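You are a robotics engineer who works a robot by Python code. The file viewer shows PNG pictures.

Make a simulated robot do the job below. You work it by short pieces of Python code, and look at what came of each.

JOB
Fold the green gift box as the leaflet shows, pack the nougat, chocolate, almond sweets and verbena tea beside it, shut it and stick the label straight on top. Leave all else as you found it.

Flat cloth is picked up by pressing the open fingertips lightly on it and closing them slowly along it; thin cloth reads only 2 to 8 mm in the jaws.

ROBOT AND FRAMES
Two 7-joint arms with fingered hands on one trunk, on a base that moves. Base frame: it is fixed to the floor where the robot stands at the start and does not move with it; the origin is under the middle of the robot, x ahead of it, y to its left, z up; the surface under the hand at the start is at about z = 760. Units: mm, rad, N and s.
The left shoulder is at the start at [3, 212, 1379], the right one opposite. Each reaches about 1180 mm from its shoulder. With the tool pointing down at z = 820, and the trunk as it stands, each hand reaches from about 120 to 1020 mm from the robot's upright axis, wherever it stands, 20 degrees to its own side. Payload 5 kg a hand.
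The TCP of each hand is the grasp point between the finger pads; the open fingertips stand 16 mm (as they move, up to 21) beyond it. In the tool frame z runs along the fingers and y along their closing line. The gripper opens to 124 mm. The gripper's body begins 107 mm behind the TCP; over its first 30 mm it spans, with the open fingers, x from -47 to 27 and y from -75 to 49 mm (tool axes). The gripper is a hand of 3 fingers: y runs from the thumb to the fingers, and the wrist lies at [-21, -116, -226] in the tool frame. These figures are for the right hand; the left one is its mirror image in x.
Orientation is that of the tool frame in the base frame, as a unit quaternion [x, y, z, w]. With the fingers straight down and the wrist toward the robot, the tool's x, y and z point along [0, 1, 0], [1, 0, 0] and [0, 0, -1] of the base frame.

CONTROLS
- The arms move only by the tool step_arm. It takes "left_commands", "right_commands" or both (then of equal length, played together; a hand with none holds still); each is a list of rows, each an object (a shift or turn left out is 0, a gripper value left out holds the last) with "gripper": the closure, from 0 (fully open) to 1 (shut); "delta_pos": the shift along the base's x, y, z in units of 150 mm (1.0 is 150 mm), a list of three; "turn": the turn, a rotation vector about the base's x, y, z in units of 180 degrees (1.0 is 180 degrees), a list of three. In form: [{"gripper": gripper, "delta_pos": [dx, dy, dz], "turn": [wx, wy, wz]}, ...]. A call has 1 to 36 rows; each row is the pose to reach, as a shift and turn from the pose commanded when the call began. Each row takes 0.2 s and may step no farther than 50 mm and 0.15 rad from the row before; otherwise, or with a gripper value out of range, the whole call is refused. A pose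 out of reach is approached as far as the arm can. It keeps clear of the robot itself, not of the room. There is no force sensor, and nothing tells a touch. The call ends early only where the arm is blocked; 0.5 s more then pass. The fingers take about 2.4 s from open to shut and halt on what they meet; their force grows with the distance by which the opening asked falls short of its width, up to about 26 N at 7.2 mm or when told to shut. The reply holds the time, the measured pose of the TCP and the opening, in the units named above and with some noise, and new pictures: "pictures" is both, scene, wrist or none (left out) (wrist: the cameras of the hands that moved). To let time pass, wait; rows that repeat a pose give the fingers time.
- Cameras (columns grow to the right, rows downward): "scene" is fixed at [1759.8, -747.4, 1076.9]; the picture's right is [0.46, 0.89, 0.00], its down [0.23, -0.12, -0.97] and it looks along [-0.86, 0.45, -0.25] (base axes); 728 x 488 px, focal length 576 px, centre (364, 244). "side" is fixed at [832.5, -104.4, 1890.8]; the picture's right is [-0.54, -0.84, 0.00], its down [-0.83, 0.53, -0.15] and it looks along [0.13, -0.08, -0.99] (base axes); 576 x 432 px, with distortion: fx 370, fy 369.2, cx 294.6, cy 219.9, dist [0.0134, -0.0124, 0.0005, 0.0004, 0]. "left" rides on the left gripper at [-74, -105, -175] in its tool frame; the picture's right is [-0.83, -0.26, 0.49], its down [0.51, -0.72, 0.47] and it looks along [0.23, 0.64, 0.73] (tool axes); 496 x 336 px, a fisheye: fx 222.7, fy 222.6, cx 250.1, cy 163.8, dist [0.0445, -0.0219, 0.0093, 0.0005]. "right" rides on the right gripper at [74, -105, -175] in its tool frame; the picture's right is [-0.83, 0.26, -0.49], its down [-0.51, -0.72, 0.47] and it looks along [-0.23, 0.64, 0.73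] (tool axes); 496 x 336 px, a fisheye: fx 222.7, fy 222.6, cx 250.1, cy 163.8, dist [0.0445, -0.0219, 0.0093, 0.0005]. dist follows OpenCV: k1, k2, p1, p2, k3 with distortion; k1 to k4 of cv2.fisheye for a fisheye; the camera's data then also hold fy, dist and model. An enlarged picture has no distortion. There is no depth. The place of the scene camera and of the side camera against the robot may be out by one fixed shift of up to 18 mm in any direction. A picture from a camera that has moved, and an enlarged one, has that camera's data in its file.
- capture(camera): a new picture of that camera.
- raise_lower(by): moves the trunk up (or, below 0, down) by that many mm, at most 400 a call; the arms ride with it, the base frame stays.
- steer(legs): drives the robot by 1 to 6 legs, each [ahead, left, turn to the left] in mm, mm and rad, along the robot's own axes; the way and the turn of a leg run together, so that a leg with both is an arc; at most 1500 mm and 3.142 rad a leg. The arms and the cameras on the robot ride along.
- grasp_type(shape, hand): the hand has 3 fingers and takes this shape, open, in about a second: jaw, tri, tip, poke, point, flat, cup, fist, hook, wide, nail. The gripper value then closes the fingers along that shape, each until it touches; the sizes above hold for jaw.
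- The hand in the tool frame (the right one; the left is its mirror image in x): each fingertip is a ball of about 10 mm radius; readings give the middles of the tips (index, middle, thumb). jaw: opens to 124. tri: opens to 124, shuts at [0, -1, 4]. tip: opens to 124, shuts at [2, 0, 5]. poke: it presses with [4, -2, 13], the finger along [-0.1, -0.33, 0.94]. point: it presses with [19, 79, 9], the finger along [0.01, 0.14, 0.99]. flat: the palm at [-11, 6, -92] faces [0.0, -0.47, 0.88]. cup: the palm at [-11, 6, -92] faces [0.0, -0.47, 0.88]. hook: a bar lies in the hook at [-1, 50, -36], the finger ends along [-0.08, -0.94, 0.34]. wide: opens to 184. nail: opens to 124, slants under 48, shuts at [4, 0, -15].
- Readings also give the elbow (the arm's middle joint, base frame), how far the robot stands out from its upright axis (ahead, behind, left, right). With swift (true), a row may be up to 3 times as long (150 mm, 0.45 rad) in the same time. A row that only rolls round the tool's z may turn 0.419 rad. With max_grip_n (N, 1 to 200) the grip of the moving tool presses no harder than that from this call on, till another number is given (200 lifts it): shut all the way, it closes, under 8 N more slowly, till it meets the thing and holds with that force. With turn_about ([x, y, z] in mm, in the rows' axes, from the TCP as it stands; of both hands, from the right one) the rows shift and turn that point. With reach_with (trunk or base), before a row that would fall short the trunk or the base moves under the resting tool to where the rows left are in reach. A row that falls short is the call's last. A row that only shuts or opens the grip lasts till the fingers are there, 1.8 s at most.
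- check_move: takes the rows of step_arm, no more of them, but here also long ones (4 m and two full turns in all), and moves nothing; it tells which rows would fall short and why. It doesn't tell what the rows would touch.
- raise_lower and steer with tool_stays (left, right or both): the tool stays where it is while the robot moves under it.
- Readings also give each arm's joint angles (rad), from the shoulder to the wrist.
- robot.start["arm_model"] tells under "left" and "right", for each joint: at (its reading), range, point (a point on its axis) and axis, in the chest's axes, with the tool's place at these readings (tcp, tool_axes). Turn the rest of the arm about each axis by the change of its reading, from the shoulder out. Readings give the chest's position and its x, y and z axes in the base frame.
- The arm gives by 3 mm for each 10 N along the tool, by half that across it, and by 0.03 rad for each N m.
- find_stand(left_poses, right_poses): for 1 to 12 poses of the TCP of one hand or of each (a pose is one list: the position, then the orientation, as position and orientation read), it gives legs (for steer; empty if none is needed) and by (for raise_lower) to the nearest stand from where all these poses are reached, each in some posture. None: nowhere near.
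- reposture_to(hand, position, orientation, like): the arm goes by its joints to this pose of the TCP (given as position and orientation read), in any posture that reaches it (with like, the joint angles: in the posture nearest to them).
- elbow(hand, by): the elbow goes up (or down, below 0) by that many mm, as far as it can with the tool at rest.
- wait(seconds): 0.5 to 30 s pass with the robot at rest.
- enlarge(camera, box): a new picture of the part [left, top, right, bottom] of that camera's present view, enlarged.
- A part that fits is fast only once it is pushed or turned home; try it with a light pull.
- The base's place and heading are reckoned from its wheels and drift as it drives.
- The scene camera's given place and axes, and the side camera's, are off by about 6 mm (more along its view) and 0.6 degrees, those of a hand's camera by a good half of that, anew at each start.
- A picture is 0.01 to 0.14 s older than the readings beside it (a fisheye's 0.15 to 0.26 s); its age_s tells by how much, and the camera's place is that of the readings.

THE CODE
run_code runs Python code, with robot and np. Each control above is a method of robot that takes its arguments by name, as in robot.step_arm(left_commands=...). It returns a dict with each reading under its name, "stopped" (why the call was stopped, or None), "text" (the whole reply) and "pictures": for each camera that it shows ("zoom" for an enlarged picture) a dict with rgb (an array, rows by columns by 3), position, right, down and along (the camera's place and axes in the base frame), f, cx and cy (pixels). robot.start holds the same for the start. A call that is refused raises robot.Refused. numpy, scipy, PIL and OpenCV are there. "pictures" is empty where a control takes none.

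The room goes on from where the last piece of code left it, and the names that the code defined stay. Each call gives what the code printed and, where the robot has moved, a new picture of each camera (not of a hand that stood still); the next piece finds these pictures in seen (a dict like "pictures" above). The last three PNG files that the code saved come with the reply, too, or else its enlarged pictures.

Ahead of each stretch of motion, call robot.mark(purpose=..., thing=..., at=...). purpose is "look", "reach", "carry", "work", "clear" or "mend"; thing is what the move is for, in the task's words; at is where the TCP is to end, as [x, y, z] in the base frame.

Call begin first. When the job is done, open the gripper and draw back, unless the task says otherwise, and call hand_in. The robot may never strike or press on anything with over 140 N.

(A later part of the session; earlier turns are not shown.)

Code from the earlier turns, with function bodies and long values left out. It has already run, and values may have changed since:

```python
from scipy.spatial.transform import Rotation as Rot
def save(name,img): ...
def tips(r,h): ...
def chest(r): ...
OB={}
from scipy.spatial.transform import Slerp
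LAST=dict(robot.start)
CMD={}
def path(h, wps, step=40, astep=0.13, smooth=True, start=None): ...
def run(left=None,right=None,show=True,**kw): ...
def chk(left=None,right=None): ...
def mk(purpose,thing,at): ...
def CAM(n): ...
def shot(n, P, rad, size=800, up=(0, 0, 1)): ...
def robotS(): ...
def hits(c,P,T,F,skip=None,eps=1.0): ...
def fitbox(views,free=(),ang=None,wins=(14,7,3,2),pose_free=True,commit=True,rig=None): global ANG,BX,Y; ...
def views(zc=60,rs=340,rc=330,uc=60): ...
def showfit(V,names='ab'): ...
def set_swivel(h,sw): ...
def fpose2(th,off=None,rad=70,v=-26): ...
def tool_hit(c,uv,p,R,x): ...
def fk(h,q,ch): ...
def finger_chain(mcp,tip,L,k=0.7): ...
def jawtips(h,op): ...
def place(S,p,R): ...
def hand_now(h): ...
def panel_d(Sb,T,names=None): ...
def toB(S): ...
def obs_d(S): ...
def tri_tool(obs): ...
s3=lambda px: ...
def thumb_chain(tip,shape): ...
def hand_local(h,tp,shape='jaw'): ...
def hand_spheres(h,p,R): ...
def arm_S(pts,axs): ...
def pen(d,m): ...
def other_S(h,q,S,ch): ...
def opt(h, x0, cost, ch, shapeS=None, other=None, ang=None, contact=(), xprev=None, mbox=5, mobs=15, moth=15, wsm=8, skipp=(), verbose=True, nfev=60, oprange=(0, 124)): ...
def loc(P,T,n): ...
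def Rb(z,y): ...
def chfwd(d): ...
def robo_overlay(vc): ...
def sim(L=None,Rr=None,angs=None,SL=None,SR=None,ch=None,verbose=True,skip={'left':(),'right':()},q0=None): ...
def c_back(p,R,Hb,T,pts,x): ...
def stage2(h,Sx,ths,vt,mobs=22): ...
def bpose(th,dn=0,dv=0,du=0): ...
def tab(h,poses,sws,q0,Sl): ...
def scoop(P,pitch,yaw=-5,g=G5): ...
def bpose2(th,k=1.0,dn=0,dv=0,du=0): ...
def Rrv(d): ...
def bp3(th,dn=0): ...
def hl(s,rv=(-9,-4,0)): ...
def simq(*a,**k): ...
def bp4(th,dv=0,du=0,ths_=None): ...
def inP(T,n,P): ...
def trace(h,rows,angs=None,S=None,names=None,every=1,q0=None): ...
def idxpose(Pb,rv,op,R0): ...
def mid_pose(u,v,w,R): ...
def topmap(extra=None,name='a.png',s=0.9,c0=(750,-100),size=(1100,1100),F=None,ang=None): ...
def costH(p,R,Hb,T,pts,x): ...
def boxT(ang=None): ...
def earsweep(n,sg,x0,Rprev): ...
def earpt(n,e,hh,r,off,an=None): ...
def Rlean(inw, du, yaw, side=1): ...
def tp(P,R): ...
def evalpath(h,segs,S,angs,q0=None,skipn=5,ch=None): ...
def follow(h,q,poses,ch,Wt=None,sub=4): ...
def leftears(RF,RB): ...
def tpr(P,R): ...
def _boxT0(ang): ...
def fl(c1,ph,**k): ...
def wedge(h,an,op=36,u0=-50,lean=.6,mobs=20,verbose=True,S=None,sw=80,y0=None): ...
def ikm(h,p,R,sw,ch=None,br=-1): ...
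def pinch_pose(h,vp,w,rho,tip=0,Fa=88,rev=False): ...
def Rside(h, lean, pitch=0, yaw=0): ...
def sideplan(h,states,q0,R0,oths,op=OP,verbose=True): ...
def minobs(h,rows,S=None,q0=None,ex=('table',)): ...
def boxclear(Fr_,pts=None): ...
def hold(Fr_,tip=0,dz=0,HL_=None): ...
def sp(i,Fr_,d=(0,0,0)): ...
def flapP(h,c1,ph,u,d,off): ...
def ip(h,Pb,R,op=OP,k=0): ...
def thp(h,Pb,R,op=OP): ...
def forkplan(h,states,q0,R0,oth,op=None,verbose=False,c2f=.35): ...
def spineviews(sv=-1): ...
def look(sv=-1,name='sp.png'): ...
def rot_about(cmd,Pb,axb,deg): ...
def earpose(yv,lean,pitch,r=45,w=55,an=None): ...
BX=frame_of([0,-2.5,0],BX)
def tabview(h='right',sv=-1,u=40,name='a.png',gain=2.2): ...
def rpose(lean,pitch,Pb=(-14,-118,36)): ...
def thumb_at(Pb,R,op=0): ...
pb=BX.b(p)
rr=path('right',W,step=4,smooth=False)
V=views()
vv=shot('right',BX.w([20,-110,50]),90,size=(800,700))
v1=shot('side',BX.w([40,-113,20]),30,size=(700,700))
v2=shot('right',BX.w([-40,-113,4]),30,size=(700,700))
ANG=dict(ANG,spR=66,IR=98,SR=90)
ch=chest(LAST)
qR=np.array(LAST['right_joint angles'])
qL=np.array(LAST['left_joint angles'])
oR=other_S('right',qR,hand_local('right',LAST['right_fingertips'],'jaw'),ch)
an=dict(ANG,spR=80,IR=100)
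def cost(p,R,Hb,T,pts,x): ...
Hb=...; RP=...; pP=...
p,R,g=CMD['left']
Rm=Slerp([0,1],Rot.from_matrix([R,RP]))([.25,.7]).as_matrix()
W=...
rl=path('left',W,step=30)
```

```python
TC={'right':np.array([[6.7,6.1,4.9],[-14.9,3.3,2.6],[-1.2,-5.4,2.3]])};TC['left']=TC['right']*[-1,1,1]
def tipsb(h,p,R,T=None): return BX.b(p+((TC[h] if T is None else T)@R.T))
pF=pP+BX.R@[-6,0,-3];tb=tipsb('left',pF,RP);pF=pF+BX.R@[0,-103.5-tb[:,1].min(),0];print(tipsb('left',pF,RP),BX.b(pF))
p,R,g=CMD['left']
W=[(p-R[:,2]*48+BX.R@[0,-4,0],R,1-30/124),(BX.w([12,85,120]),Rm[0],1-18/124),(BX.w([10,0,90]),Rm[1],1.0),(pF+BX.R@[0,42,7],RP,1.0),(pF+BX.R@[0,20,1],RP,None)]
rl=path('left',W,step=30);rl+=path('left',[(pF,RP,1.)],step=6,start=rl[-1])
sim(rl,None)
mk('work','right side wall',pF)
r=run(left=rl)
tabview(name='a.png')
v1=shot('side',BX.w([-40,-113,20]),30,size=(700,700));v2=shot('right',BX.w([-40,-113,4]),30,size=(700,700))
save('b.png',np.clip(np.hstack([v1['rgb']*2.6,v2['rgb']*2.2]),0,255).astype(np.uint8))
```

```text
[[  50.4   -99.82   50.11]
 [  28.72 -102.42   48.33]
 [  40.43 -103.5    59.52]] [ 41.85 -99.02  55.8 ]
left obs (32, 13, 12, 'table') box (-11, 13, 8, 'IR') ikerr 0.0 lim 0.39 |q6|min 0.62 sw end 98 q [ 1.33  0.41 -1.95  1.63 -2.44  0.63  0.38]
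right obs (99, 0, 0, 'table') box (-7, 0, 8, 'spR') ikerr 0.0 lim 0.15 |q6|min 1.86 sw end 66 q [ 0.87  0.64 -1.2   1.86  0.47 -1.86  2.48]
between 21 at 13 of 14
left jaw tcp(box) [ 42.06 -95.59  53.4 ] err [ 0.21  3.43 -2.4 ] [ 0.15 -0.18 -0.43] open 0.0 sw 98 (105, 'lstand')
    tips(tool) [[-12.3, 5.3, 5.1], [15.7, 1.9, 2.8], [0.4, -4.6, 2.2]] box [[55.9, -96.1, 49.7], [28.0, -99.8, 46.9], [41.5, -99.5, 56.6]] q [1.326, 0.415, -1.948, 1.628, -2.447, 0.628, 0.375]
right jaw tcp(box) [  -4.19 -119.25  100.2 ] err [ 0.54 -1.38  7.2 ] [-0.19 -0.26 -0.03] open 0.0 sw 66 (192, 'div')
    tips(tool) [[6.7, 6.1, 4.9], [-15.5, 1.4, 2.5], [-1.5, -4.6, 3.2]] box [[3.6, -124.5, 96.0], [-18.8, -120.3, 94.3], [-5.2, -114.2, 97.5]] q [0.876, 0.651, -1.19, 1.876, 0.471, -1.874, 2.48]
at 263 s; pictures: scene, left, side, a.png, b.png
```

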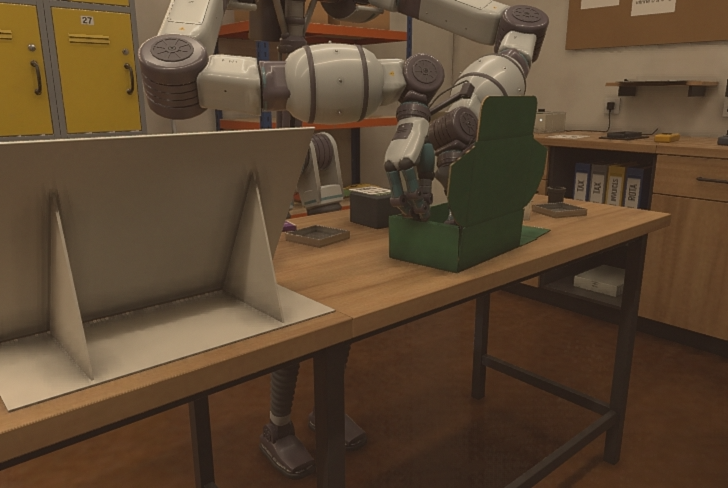

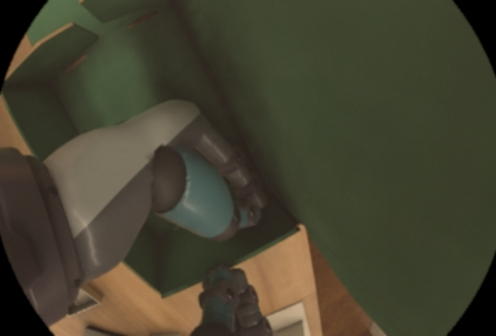

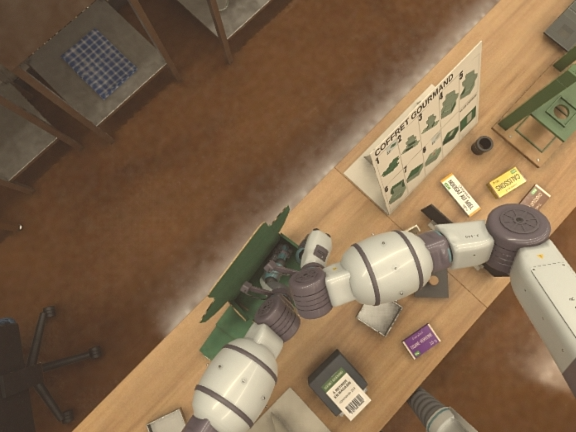

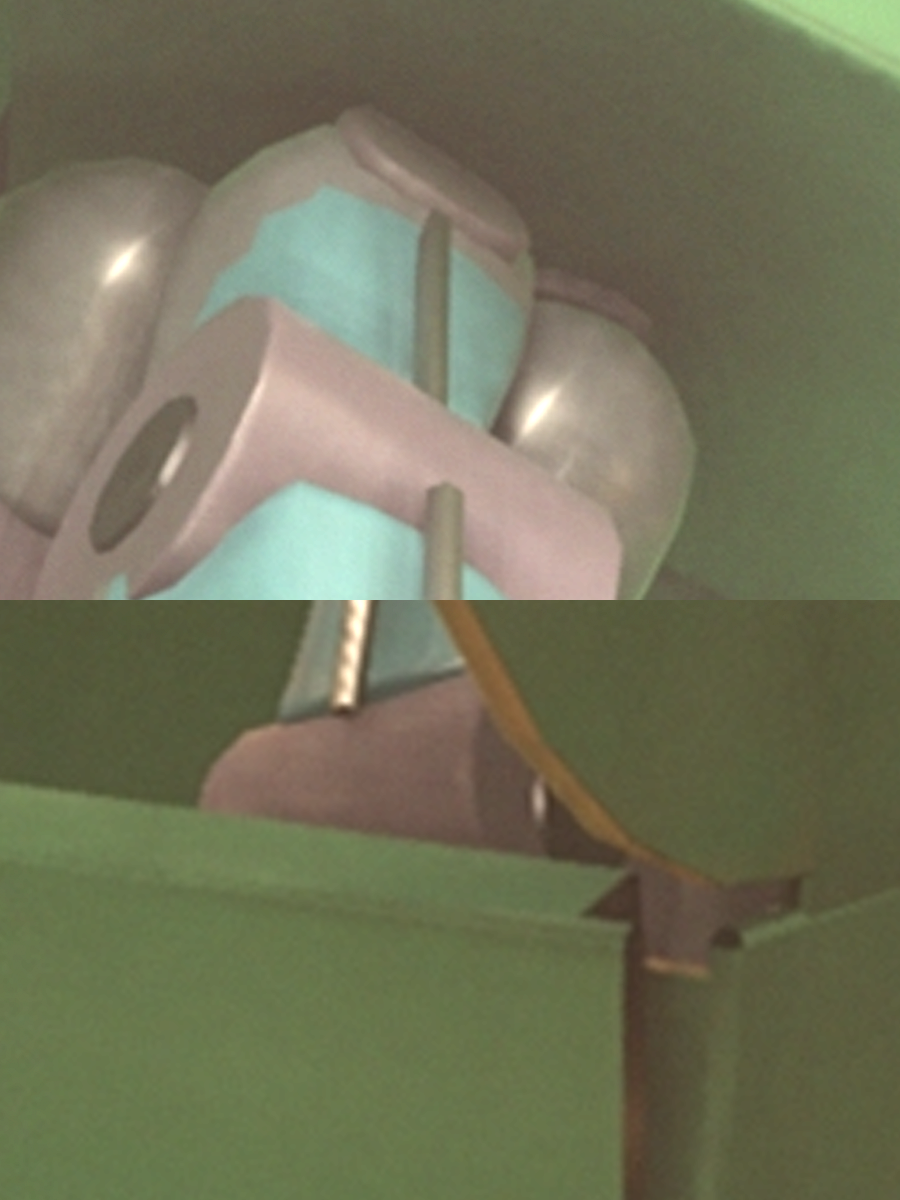

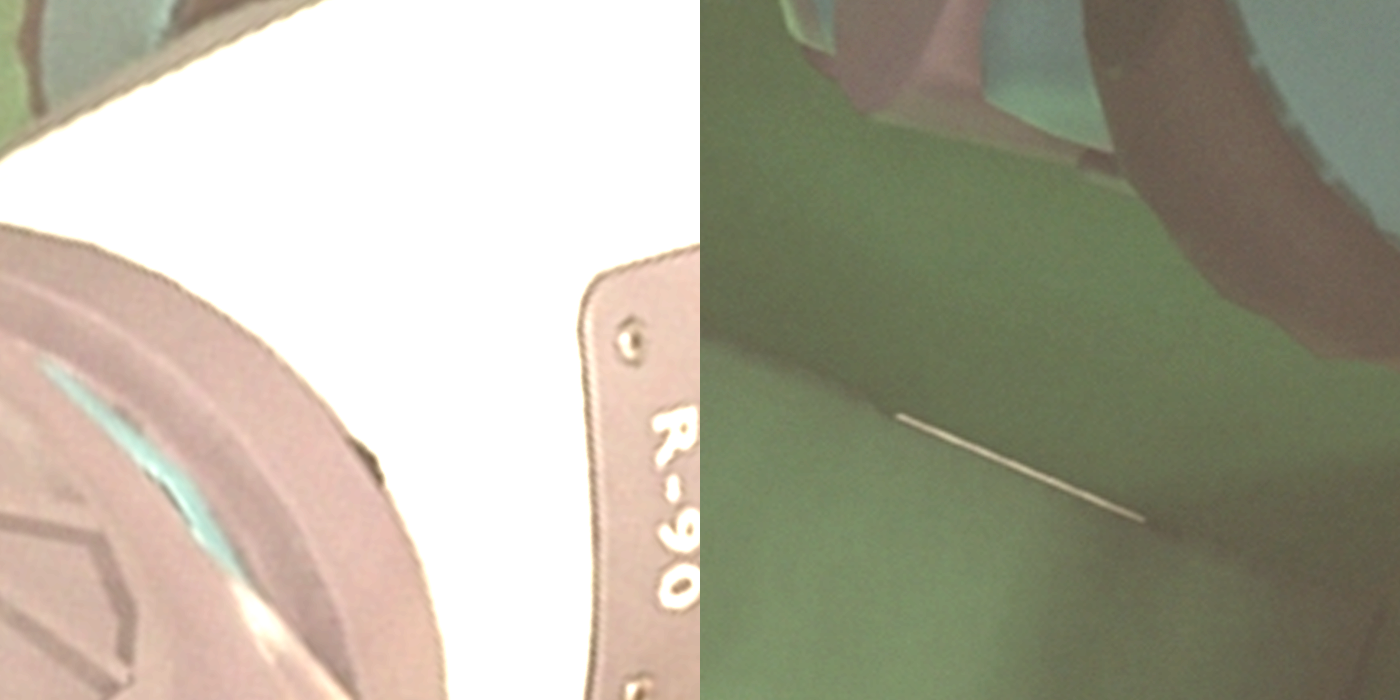

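```python
pr,Rr_,_=CMD['right'];pl,Rl,_=CMD['left']
rr=[[pr+[0,0,3],Rr_,1.],[pr+[0,0,5.5],Rr_,1.]]
rl=[[pl,Rl,1.],[pl,Rl,1.],[pl+BX.R@[-1,-1.5,-1],Rl,1.],[pl+BX.R@[-2,-3,-2],Rl,1.]]
r=run(left=rl,right=rr)
def tabs2(name='b.png',h='right',sv=-1):
    v2=shot(h,BX.w([-40,sv*113,4]),30,size=(700,600));s=shot('scene',BX.w([65,sv*120,82]),22,size=(700,600))
    save(name,np.clip(np.hstack([s['rgb']*2.,v2['rgb']*2.2]),0,255).astype(np.uint8))
tabs2()
V=views()
F,A=fitbox(V,['B','F','SR'],ang=dict(ANG,SR=90,spR=72,IR=105),commit=False)
```

```text
left jaw tcp(box) [  39.78 -100.5    52.9 ] err [-0.07  1.53 -0.9 ] [ 0.07 -0.28 -0.35] open 0.0 sw 98 (105, 'lstand')
    tips(tool) [[-12.3, 5.3, 5.1], [15.7, 1.9, 2.8], [0.4, -4.6, 2.2]] box [[53.6, -101.0, 49.2], [25.7, -104.7, 46.4], [39.2, -104.4, 56.1]] q [1.321, 0.407, -1.944, 1.625, -2.45, 0.635, 0.38]
right jaw tcp(box) [  -4.51 -118.46  101.9 ] err [ 0.22 -0.6   3.4 ] [-0.04 -0.16 -0.12] open 0.0 sw 66 (192, 'div')
    tips(tool) [[6.7, 6.1, 4.9], [-15.5, 1.4, 2.5], [-1.5, -4.6, 3.2]] box [[3.2, -123.7, 97.6], [-19.1, -119.5, 96.0], [-5.5, -113.4, 99.2]] q [0.876, 0.651, -1.189, 1.88, 0.471, -1.876, 2.478]
fit [ 3.92 -4.96 -2.09] {'B': 85.6, 'F': 85.1, 'SR': 89.4} med res 0.45 {'B': 3, 'lid': 6, 'tuck': 51, 'dL': 55, 'SL': 21, 'IL': 34, 'dR': 46, 'SR': 16, 'spR': 9, 'base': 1, 'F': 13, 'eBL': 3, 'eFR': 8, 'IR': 2}
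at 265 s; pictures: scene, left, side, b.png
```

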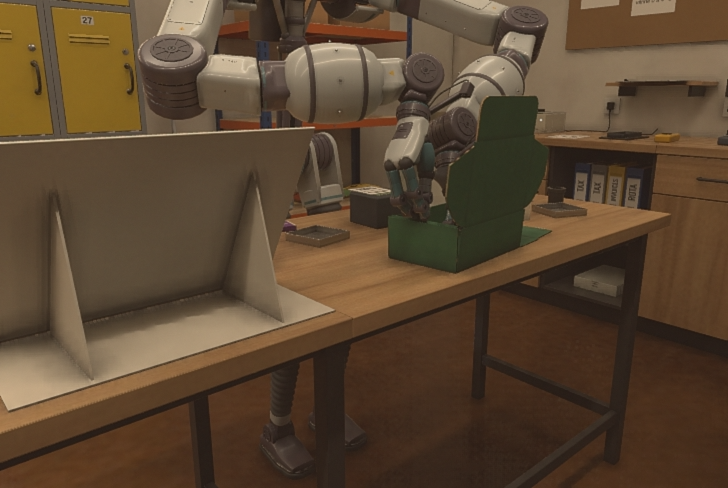

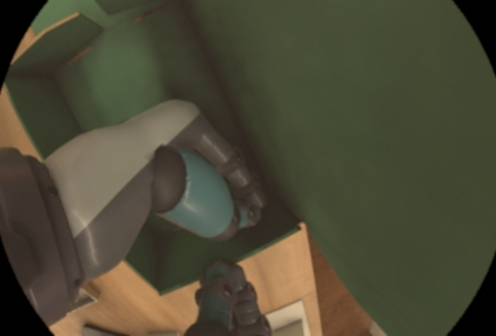

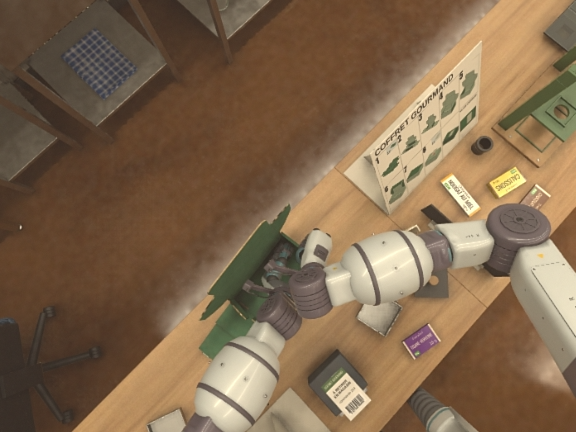

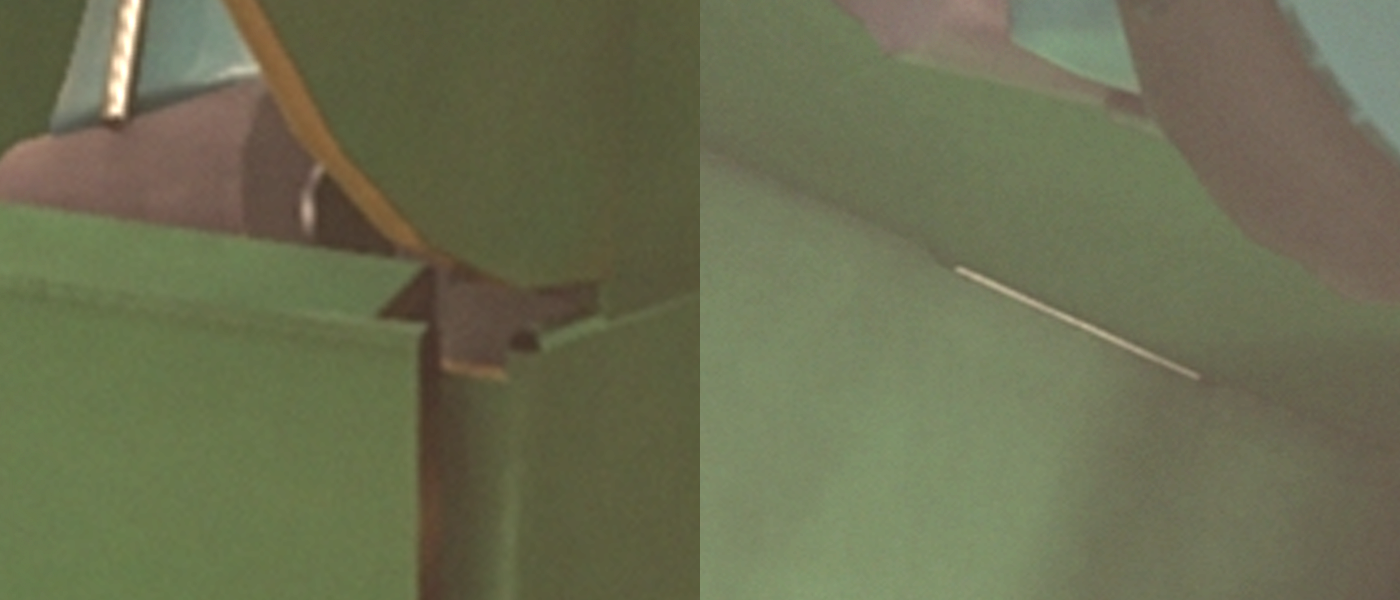

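```python
BX=F;ANG=dict(A,F=87)
pl,Rl,_=CMD['left']
rl=[[pl+BX.R@[-1,-1.7,-1],Rl,1.],[pl+BX.R@[-2,-3.5,-2],Rl,1.]]
r=run(left=rl)
tabs2()
V=views()
F,A=fitbox(V,['B','F','SR'],ang=dict(ANG,SR=90,spR=72,IR=105),commit=False)
```

```text
left jaw tcp(box) [ 39.61 -95.66  50.6 ] err [ 2.17  3.52 -1.2 ] [ 0.05 -0.24 -0.11] open 0.0 sw 98 (105, 'lstand')
    tips(tool) [[-12.3, 5.3, 5.1], [15.7, 1.9, 2.8], [-0.9, -3.6, 2.5]] box [[53.5, -95.6, 46.9], [25.7, -100.4, 44.1], [40.6, -99.2, 53.1]] q [1.325, 0.4, -1.953, 1.621, -2.457, 0.63, 0.393]
right jaw tcp(box) [  -4.48 -113.66  101.8 ] err [ 0.05 -0.52  3.3 ] [-0.13 -0.04 -0.12] open 0.0 sw 66 (192, 'div')
    tips(tool) [[6.7, 6.1, 4.9], [-15.5, 1.4, 2.5], [-1.5, -4.6, 3.2]] box [[3.5, -118.6, 97.5], [-19.0, -115.2, 96.0], [-5.6, -108.7, 99.1]] q [0.876, 0.651, -1.189, 1.88, 0.471, -1.876, 2.478]
fit [ 1.33 -1.22 -0.69] {'B': 85.5, 'F': 85.3, 'SR': 89.5} med res 0.42 {'B': 1, 'lid': 6, 'tuck': 51, 'dL': 55, 'SL': 21, 'IL': 35, 'dR': 46, 'SR': 16, 'spR': 9, 'base': 2, 'F': 12, 'eBL': 2, 'eFR': 8, 'IR': 2}
at 266 s; pictures: scene, side, b.png
```

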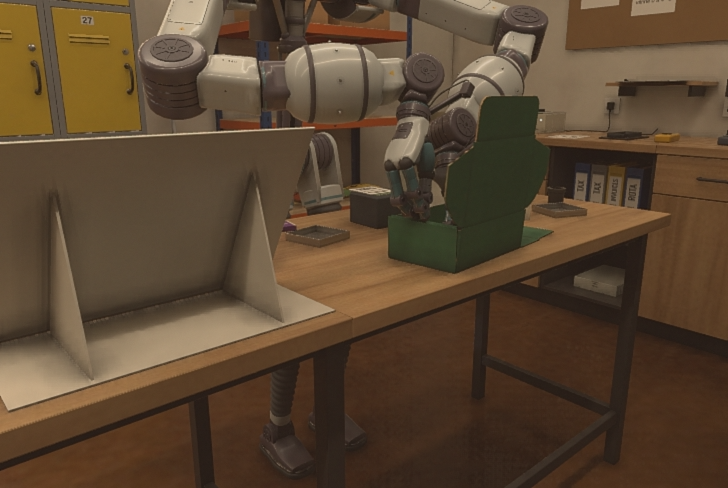

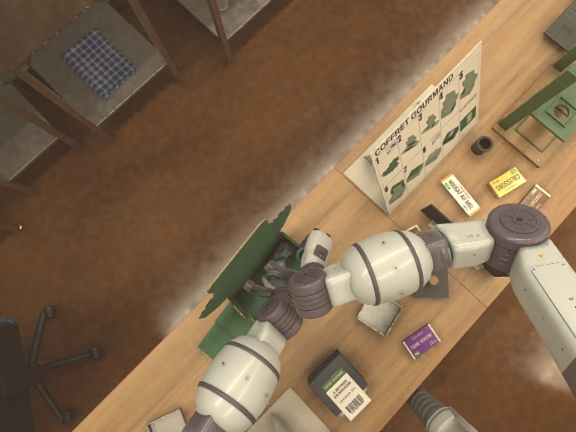

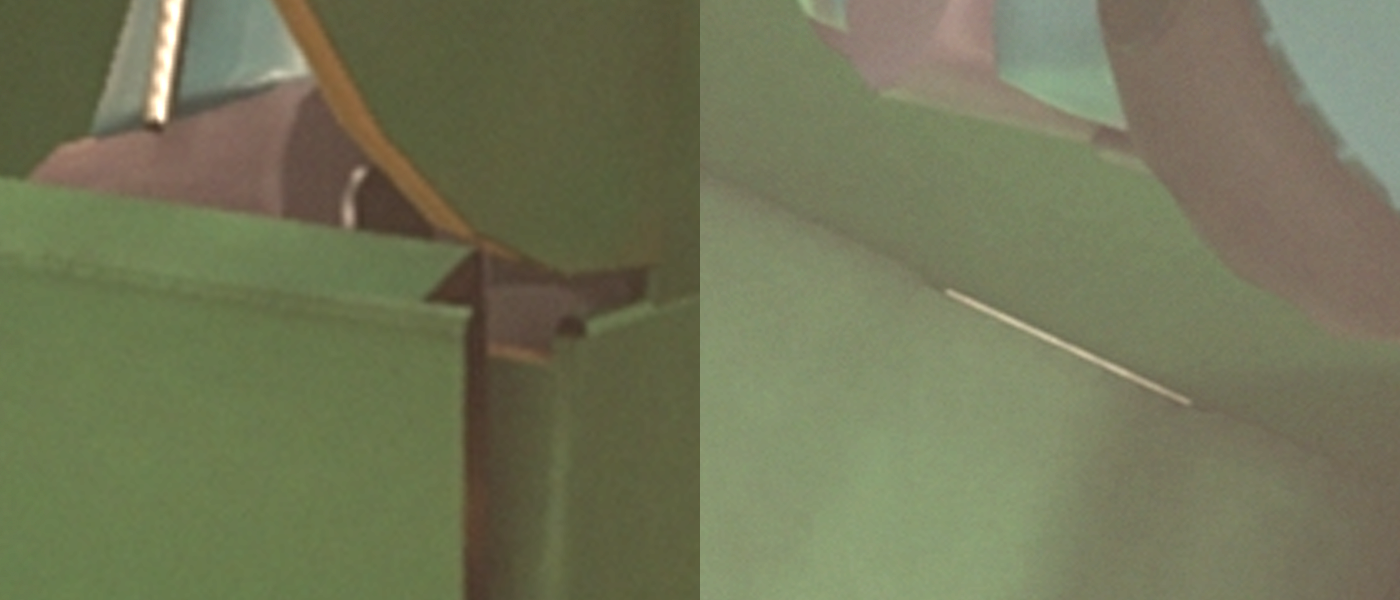

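```python
BX=F;ANG=dict(A,F=86,spR=70,IR=108)
print(jawtips('right',2),jawtips('right',0),jawtips('right',8))
def Rlp(h,lean,pitch):
    sv=1 if h=='left' else -1
    z=np.array([np.sin(np.radians(pitch)),-sv*np.sin(np.radians(lean)),0]);z[2]=-np.sqrt(1-z@z);return Rb(z,[0,sv,0])
qR=np.array(LAST['right_joint angles']);qL=np.array(LAST['left_joint angles'])
RC=Rlp('right',32,10)
cC=thumb_at([0,-118,97],RC,2);print(tipsb('right',cC[0],RC,jawtips('right',2)))
rows=path('right',[cC]);q=follow('right',qR,[(a[0],a[1]) for a in rows],ch)[-1]
oR=other_S('right',q,hand_local('right',jawtips('right',2)),ch);od=obs_d(oR);j=np.unravel_index(np.argmin(od),od.shape);print(q,list(OB)[j[0]],od[j],j)
def cost(p,R,Hb,T,pts,x):
    front=Hb[[0,8,16],1].min()
    return np.r_[(front+104)*3,(Hb[16,0]-5)*.3,(Hb[8,2]-24)*.8,Rot.from_matrix(R@CMD['left'][1].T).as_rotvec()*12]
x,pP,RP,Hb=opt('left',np.r_[qL,0.],cost,ch,other=oR,ang=dict(ANG,spR=80,IR=100),contact=[(i,-3) for i in (0,1,8,9,16,17)],mbox=6,mobs=25,moth=28,wsm=2,oprange=(0,0))
print(Hb[[0,8,16],:3].round().tolist(),'z',BX.R.T@RP[:,2],'y',BX.R.T@RP[:,1],BX.b(pP))
```

```text
[[  8.   10.5   4.5]
 [-16.   11.    5. ]
 [  0.  -11.    3. ]] [[  8.    9.5   4.5]
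 [-16.   10.    5. ]
 [  0.  -10.    3. ]] [[  8.   13.5   4.5]
 [-16.   14.    5. ]
 [  0.  -14.    3. ]]
[[  10.42 -135.44   86.24]
 [ -12.93 -135.6    80.65]
 [  -0.   -118.     97.  ]]
[ 0.77  0.79 -1.01  1.86  0.75 -1.51  2.36] table 69.98150089251772 (np.int64(13), np.int64(27))
   q [ 1.4   0.32 -1.99  1.56 -2.13  0.76  0.18 -0.  ] sw 102 | box 6 s10 base | obs 8 s10 table | oth 27 wrist [-39.  17. 256.]
[[45.0, -93.0, 32.0], [22.0, -96.0, 27.0], [36.0, -104.0, 47.0]] z [ 0.21 -0.81 -0.55] y [ 0.07  0.58 -0.81] [ 35.98 -95.52  40.55]
at 266 s; pictures: none, as the robot has not moved
```

```python
pF=pP+BX.R@[-6,0,-1];tb=tipsb('left',pF,RP);pF=pF+BX.R@[0,-103-tb[:,1].min(),0];print(tipsb('left',pF,RP))
pl,Rl,_=CMD['left'];pr,Rr_,_=CMD['right']
rl=path('left',[(pl+BX.R@[0,30,2],Rl,1.)],step=11);rl+=[rl[-1]]*1;rl+=path('left',[(pF+BX.R@[0,44,2],RP,1.)],step=11,astep=.07,start=rl[-1])
cH=thumb_at([20,-122,108],RC,2)
rr=[list(CMD['right'])]+path('right',[(pr+BX.R@[0,-2,14],Rr_,1.),cH],step=9,astep=.1)
sim(rl,rr)
mk('mend','right side wall',cH[0])
r=run(left=rl,right=rr)
V=views()
F,A=fitbox(V,['B','F','SR'],ang=dict(ANG,SR=87,spR=48,IR=100))
vv=shot('right',BX.w([20,-120,90]),45,size=(800,700));v2=shot('scene',BX.w([40,-120,90]),55,size=(800,700))
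save('a.png',np.clip(np.hstack([vv['rgb'],v2['rgb']]).astype(float)*1.5,0,255).astype(np.uint8))
print(BX.b(tips(LAST,'right')))
```

```text
[[  37.94  -97.42   33.03]
 [  16.2  -100.05   32.85]
 [  28.94 -103.     42.47]]
left obs (29, 0, 12, 'table') box (6, 0, 12, 'base') ikerr 0.0 lim 0.40 |q6|min 0.62 sw end 106 q [ 1.45  0.38 -2.06  1.63 -2.15  0.72  0.21]
right obs (99, 0, 8, 'table') box (-6, 0, 8, 'spR') ikerr 0.0 lim 0.12 |q6|min 1.52 sw end 67 q [ 0.8   0.77 -0.99  1.83  0.77 -1.52  2.33]
between 23 at 0 of 8
left jaw tcp(box) [ 29.21 -52.07  40.7 ] err [-0.77  1.8  -0.85] [-0.1  -0.16 -0.12] open 0.0 sw 106 (133, 'lstand')
    tips(tool) [[-12.3, 5.3, 5.1], [15.7, 1.9, 2.8], [-0.9, -3.6, 2.5]] box [[42.6, -51.5, 35.7], [14.6, -55.3, 34.9], [30.4, -56.0, 42.4]] q [1.456, 0.386, -2.073, 1.637, -2.155, 0.709, 0.223]
right jaw tcp(box) [  19.79 -134.2   108.4 ] err [-0.88 -1.28  3.62] [ 0.21 -0.14 -0.09] open 0.0 sw 67 (138, 'leaflet')
    tips(tool) [[7.3, 2.1, 3.7], [-17.6, 5.4, 3.9], [-4.8, 3.5, -0.9]] box [[27.8, -134.0, 105.8], [3.8, -136.6, 98.7], [15.3, -137.6, 106.3]] q [0.798, 0.782, -0.988, 1.841, 0.771, -1.52, 2.337]
fit [ 0.41  0.05 -0.06] {'B': 85.5, 'F': 52.8, 'SR': 88.1} med res 0.45 {'base': 7, 'F': 8, 'B': 1, 'lid': 7, 'tuck': 51, 'dL': 53, 'SL': 21, 'IL': 31, 'dR': 37, 'SR': 17, 'spR': 7, 'IR': 4, 'eBL': 2, 'eFR': 1}
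[[  27.55 -134.04  105.75]
 [   3.59 -136.7    98.71]
 [  15.06 -137.66  106.33]]
at 271 s; pictures: scene, right, left, side, a.png
```

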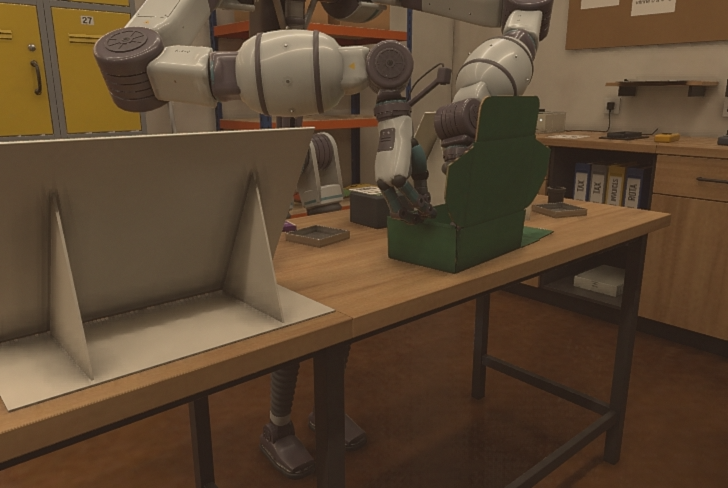

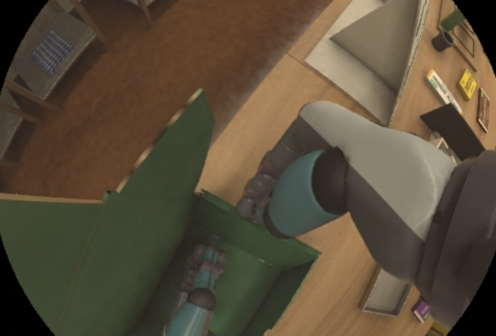

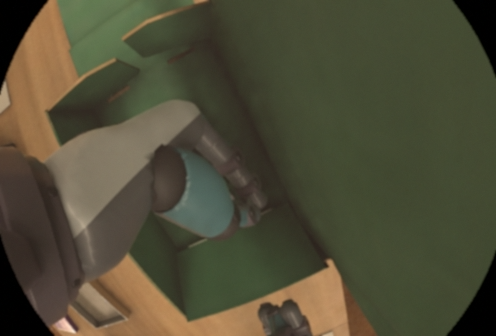

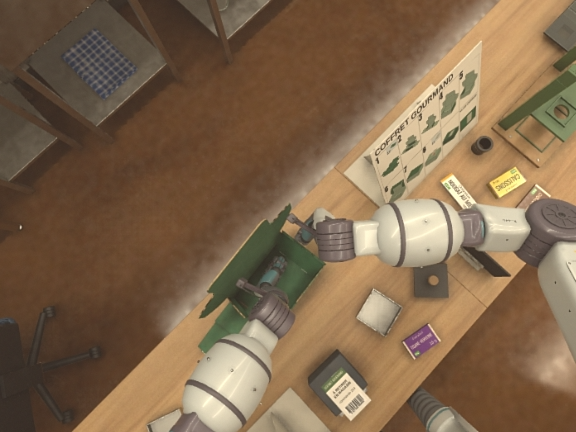

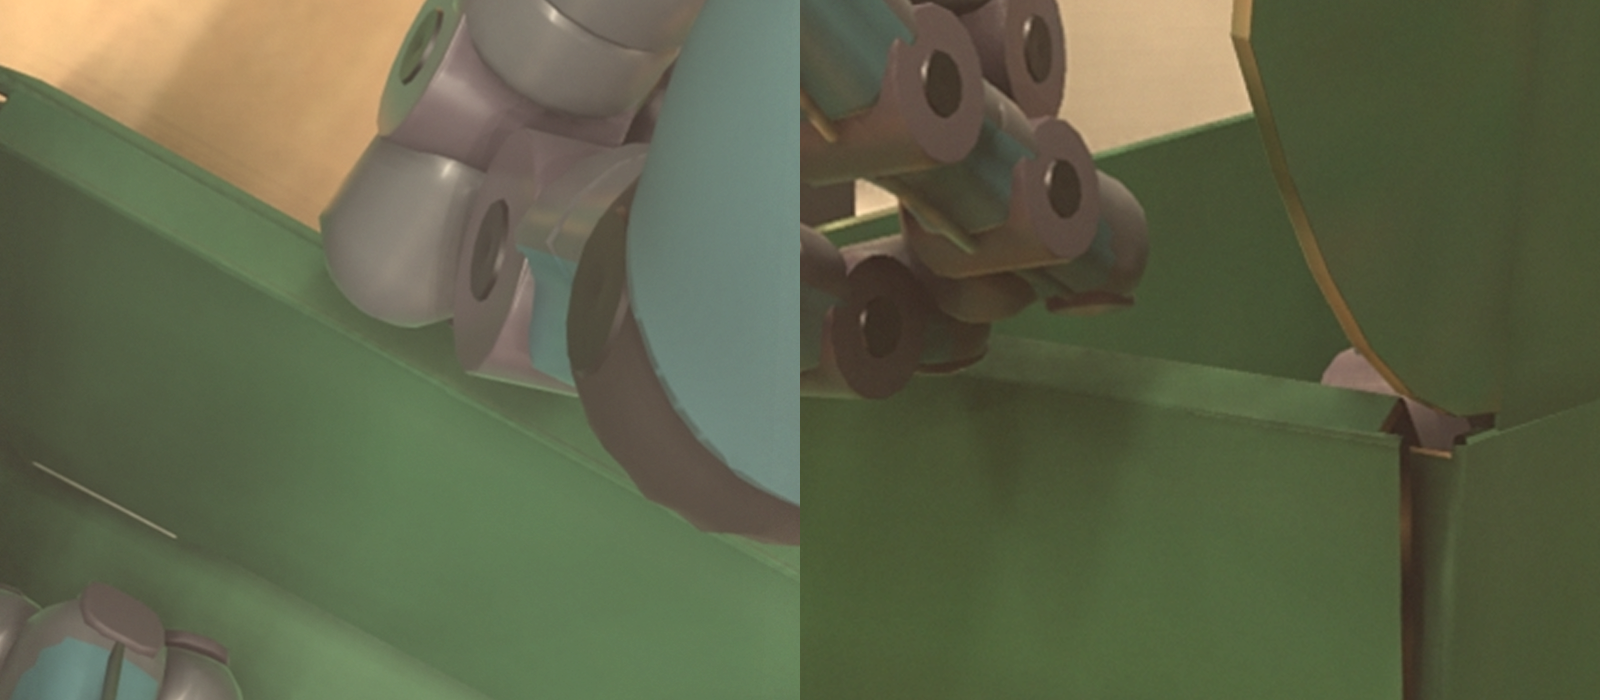

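```python
ANG=dict(ANG,F=86)
RC=Rlp('right',35,8)
c1_=thumb_at([20,-120,108],RC,3);c2_=thumb_at([20,-119.5,101],RC,3);c3_=thumb_at([20,-117.5,94],RC,3)
rr=[[c1_[0],RC,1-14/124],[c1_[0],RC,1-3/124],c2_]+path('right',[c3_],step=3.5,start=c2_)
r=run(right=rr)
vv=shot('right',BX.w([20,-120,90]),45,size=(800,700));v2=shot('scene',BX.w([40,-120,90]),55,size=(800,700))
save('a.png',np.clip(np.hstack([vv['rgb'],v2['rgb']]).astype(float)*1.5,0,255).astype(np.uint8))
```

```text
left jaw tcp(box) [ 28.79 -52.28  40.2 ] err [-0.84  1.61 -1.35] [-0.1  -0.16 -0.12] open 0.0 sw 106 (132, 'lstand')
    tips(tool) [[-12.3, 5.3, 5.1], [15.7, 1.9, 2.8], [-0.9, -3.6, 2.5]] box [[42.2, -51.7, 35.2], [14.2, -55.5, 34.4], [29.9, -56.3, 41.9]] q [1.452, 0.384, -2.075, 1.634, -2.155, 0.707, 0.222]
right jaw tcp(box) [  21.52 -130.8    94.  ] err [ 0.81 -2.16  4.08] [-0.17 -0.17 -0.03] open 2.8 sw 67 (127, 'leaflet')
    tips(tool) [[7.4, 11.3, 4.5], [-15.4, 10.3, 5.0], [-0.1, -11.5, 4.3]] box [[30.6, -137.5, 85.3], [8.1, -136.4, 81.5], [20.9, -118.9, 97.0]] q [0.794, 0.773, -0.99, 1.792, 0.826, -1.48, 2.302]
at 274 s; pictures: scene, right, side, a.png
```

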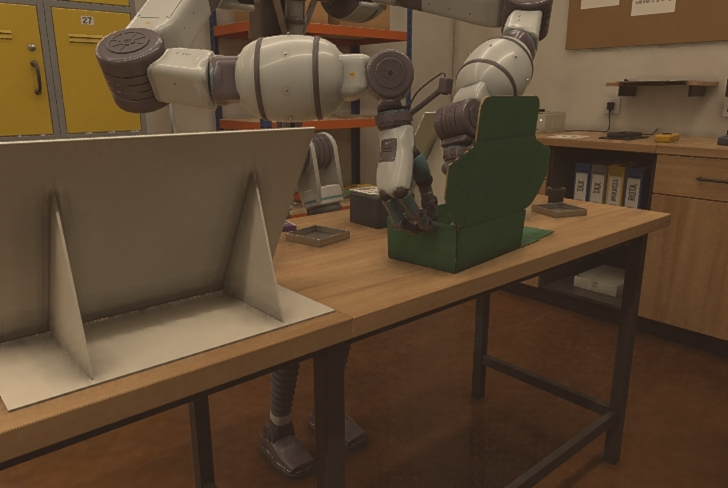

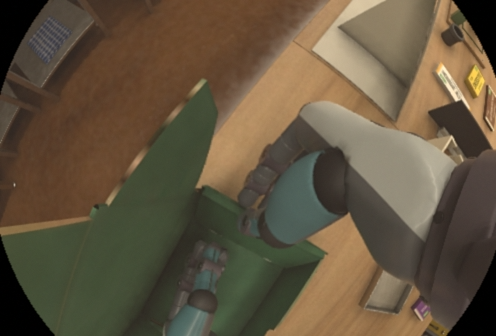

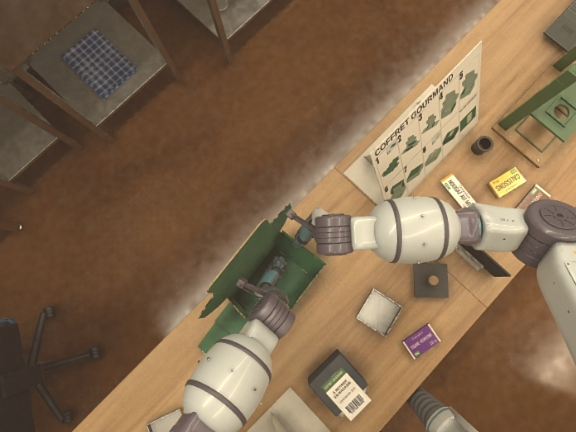

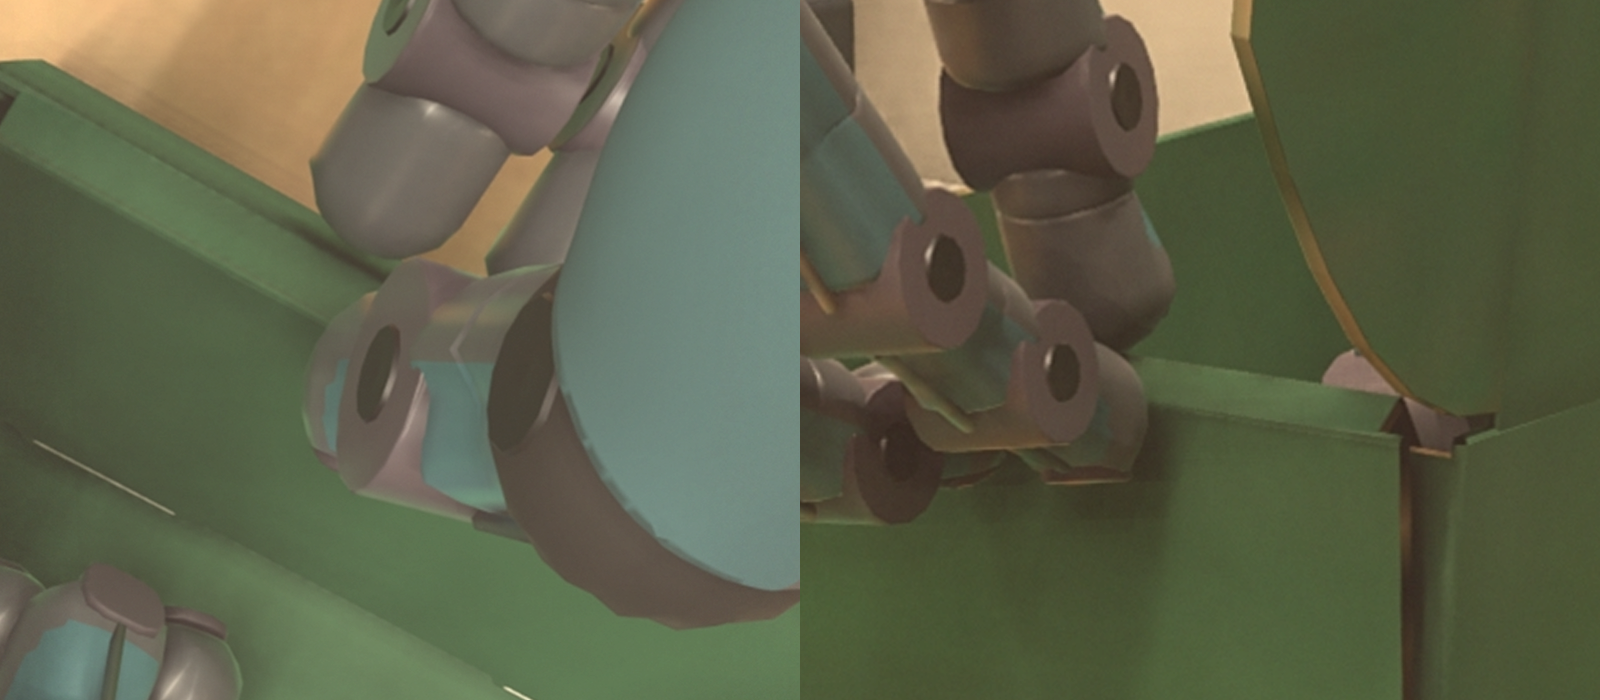

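```python
pl,Rl,_=CMD['left'];pr,Rr_,gr=CMD['right']
tb=tipsb('left',pl,Rl);print(tb)
tgt=pl+BX.R@[0,-105-tb[:,1].min(),-2]
rl=path('left',[(tgt+BX.R@[0,14,0],Rl,1.)],step=12);rl+=path('left',[(tgt,Rl,1.)],step=5,start=rl[-1])
rr=[[pr,Rr_,gr]]*3+[[pr+BX.R@[0,1,-.5],Rr_,gr],[pr+BX.R@[0,2,-1],Rr_,gr]]
sim(rl,rr)
mk('work','right side wall',tgt)
r=run(left=rl,right=rr)
def tabs3(name='b.png',h='left',sv=-1):
    v2=shot(h,BX.w([-40,sv*113,4]),34,size=(700,600));s=shot('scene',BX.w([65,sv*120,82]),22,size=(700,600))
    save(name,np.clip(np.hstack([s['rgb']*2.,v2['rgb']*2.6]),0,255).astype(np.uint8))
V=views()
F,A=fitbox(V,['B','SR'],ang=dict(ANG,SR=90,spR=65,IR=113))
tabs3()
vv=shot('right',BX.w([20,-120,90]),45,size=(800,700));v2=shot('side',BX.w([-20,-115,40]),60,size=(800,700))
save('a.png',np.clip(np.hstack([vv['rgb']*1.5,v2['rgb']*2.2]),0,255).astype(np.uint8))
print(BX.b(tips(LAST,'right')),BX.b(tips(LAST,'left')))
```

```text
[[ 37.59 -53.43  35.03]
 [ 15.85 -56.09  34.85]
 [ 28.59 -59.02  44.47]]
left obs (27, 2, 10, 'table') box (-10, 2, 0, 'IR') ikerr 0.0 lim 0.50 |q6|min 0.72 sw end 105 q [ 1.44  0.29 -2.05  1.57 -2.13  0.73  0.24]
right obs (84, 3, 10, 'table') box (-5, 0, 16, 'spR') ikerr 0.0 lim 0.53 |q6|min 1.48 sw end 67 q [ 0.79  0.77 -0.99  1.78  0.82 -1.48  2.3 ]
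between 10 at 5 of 6
left jaw tcp(box) [  29.12 -100.69   38.2 ] err [-0.51 -0.82 -1.35] [-0.1  -0.16 -0.12] open 0.0 sw 104 (141, 'lstand')
    tips(tool) [[-8.8, 6.9, 4.8], [15.7, 1.9, 2.8], [-0.2, -3.7, 1.9]] box [[39.2, -99.4, 31.5], [14.5, -103.9, 32.4], [29.5, -104.3, 40.2]] q [1.428, 0.3, -2.044, 1.567, -2.138, 0.737, 0.227]
right jaw tcp(box) [  18.68 -128.07   92.3 ] err [-2.03 -1.43  3.38] [-0.17 -0.17 -0.03] open 3.0 sw 67 (128, 'leaflet')
    tips(tool) [[7.4, 11.3, 4.5], [-15.4, 10.3, 5.0], [-0.1, -11.5, 4.3]] box [[27.7, -134.8, 83.6], [5.2, -133.7, 79.8], [18.1, -116.2, 95.3]] q [0.792, 0.77, -0.991, 1.791, 0.822, -1.48, 2.306]
fit [-0.17 -2.07 -0.4 ] {'B': 85.2, 'SR': 89.9} med res 0.48 {'B': 1, 'lid': 6, 'tuck': 51, 'dL': 54, 'SL': 21, 'IL': 32, 'dR': 33, 'SR': 15, 'spR': 6, 'F': 8, 'eBL': 2, 'eFR': 8}
[[  28.81 -132.51   83.59]
 [   6.32 -131.56   79.8 ]
 [  19.01 -113.97   95.27]] [[  40.03  -97.09   31.47]
 [  15.4  -101.76   32.35]
 [  30.34 -102.05   40.21]]
at 275 s; pictures: scene, left, side, b.png, a.png
```

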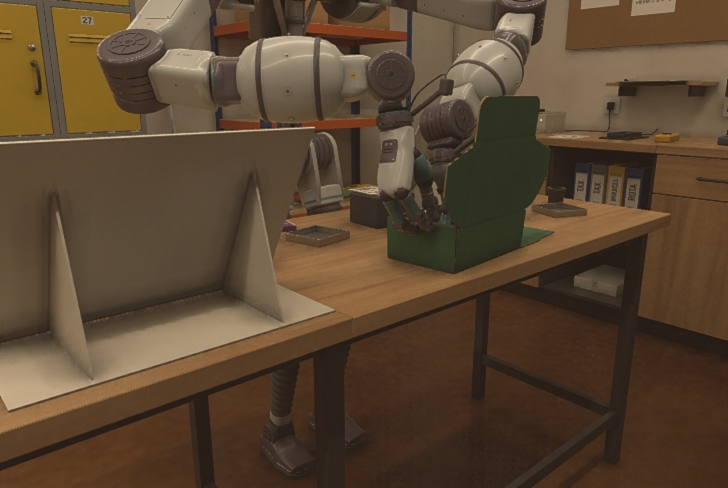

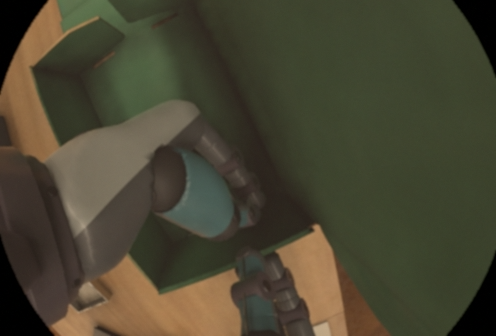

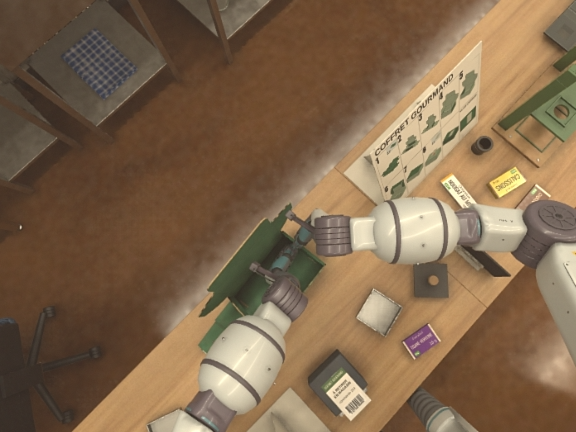

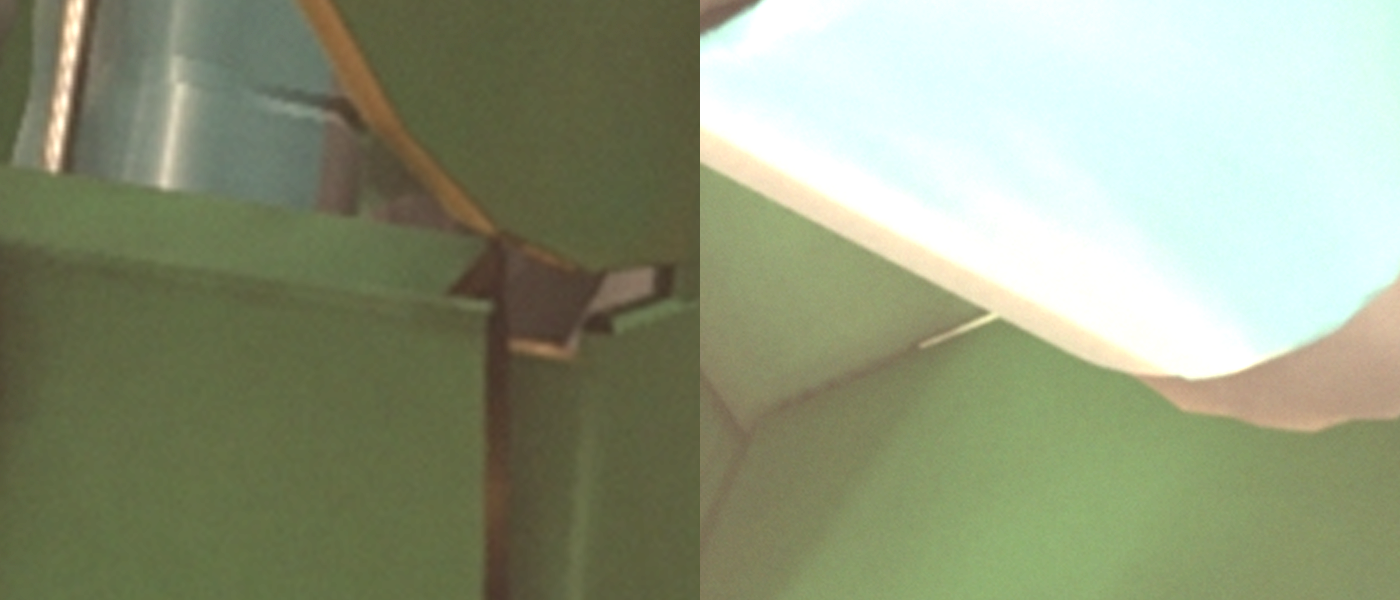

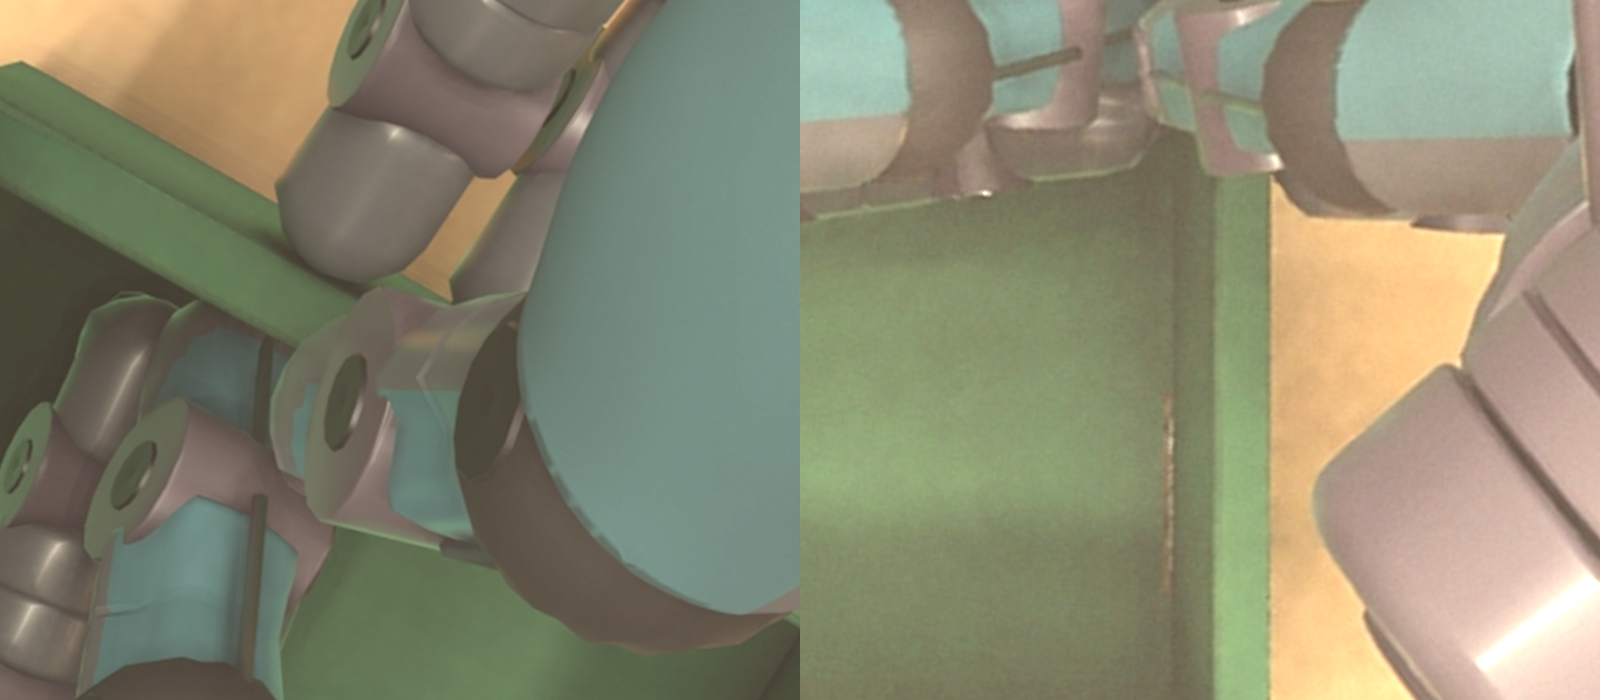

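```python
pr,Rr_,gr=CMD['right']
rr=[[pr+BX.R@[0,-.4*i,-2.5*i],Rr_,gr] for i in (1,2,3)]
r=run(right=rr)
tabs3()
vv=shot('right',BX.w([20,-120,90]),45,size=(800,700));v2=shot('side',BX.w([-20,-115,40]),60,size=(800,700))
save('a.png',np.clip(np.hstack([vv['rgb']*1.5,v2['rgb']*2.2]),0,255).astype(np.uint8))
```

```text
left jaw tcp(box) [ 28.71 -96.59  38.4 ] err [-1.77  1.01 -1.15] [-0.1  -0.16 -0.12] open 0.0 sw 104 (141, 'lstand')
    tips(tool) [[-3.9, 7.7, 4.8], [15.7, 1.9, 2.8], [2.1, -5.0, 1.4]] box [[34.0, -95.5, 30.2], [14.1, -99.9, 32.6], [26.6, -100.9, 41.3]] q [1.428, 0.3, -2.044, 1.567, -2.138, 0.737, 0.227]
right jaw tcp(box) [  21.01 -126.11   88.6 ] err [-0.73 -0.49  7.18] [ 0.15 -0.37  0.08] open 3.1 sw 67 (127, 'leaflet')
    tips(tool) [[7.8, 12.5, 4.7], [-15.4, 10.3, 5.0], [0.0, -15.4, 4.1]] box [[30.7, -133.6, 79.1], [7.7, -131.8, 76.0], [19.9, -111.2, 94.0]] q [0.785, 0.77, -0.99, 1.784, 0.82, -1.468, 2.3]
at 276 s; pictures: scene, right, side, b.png, a.png
```

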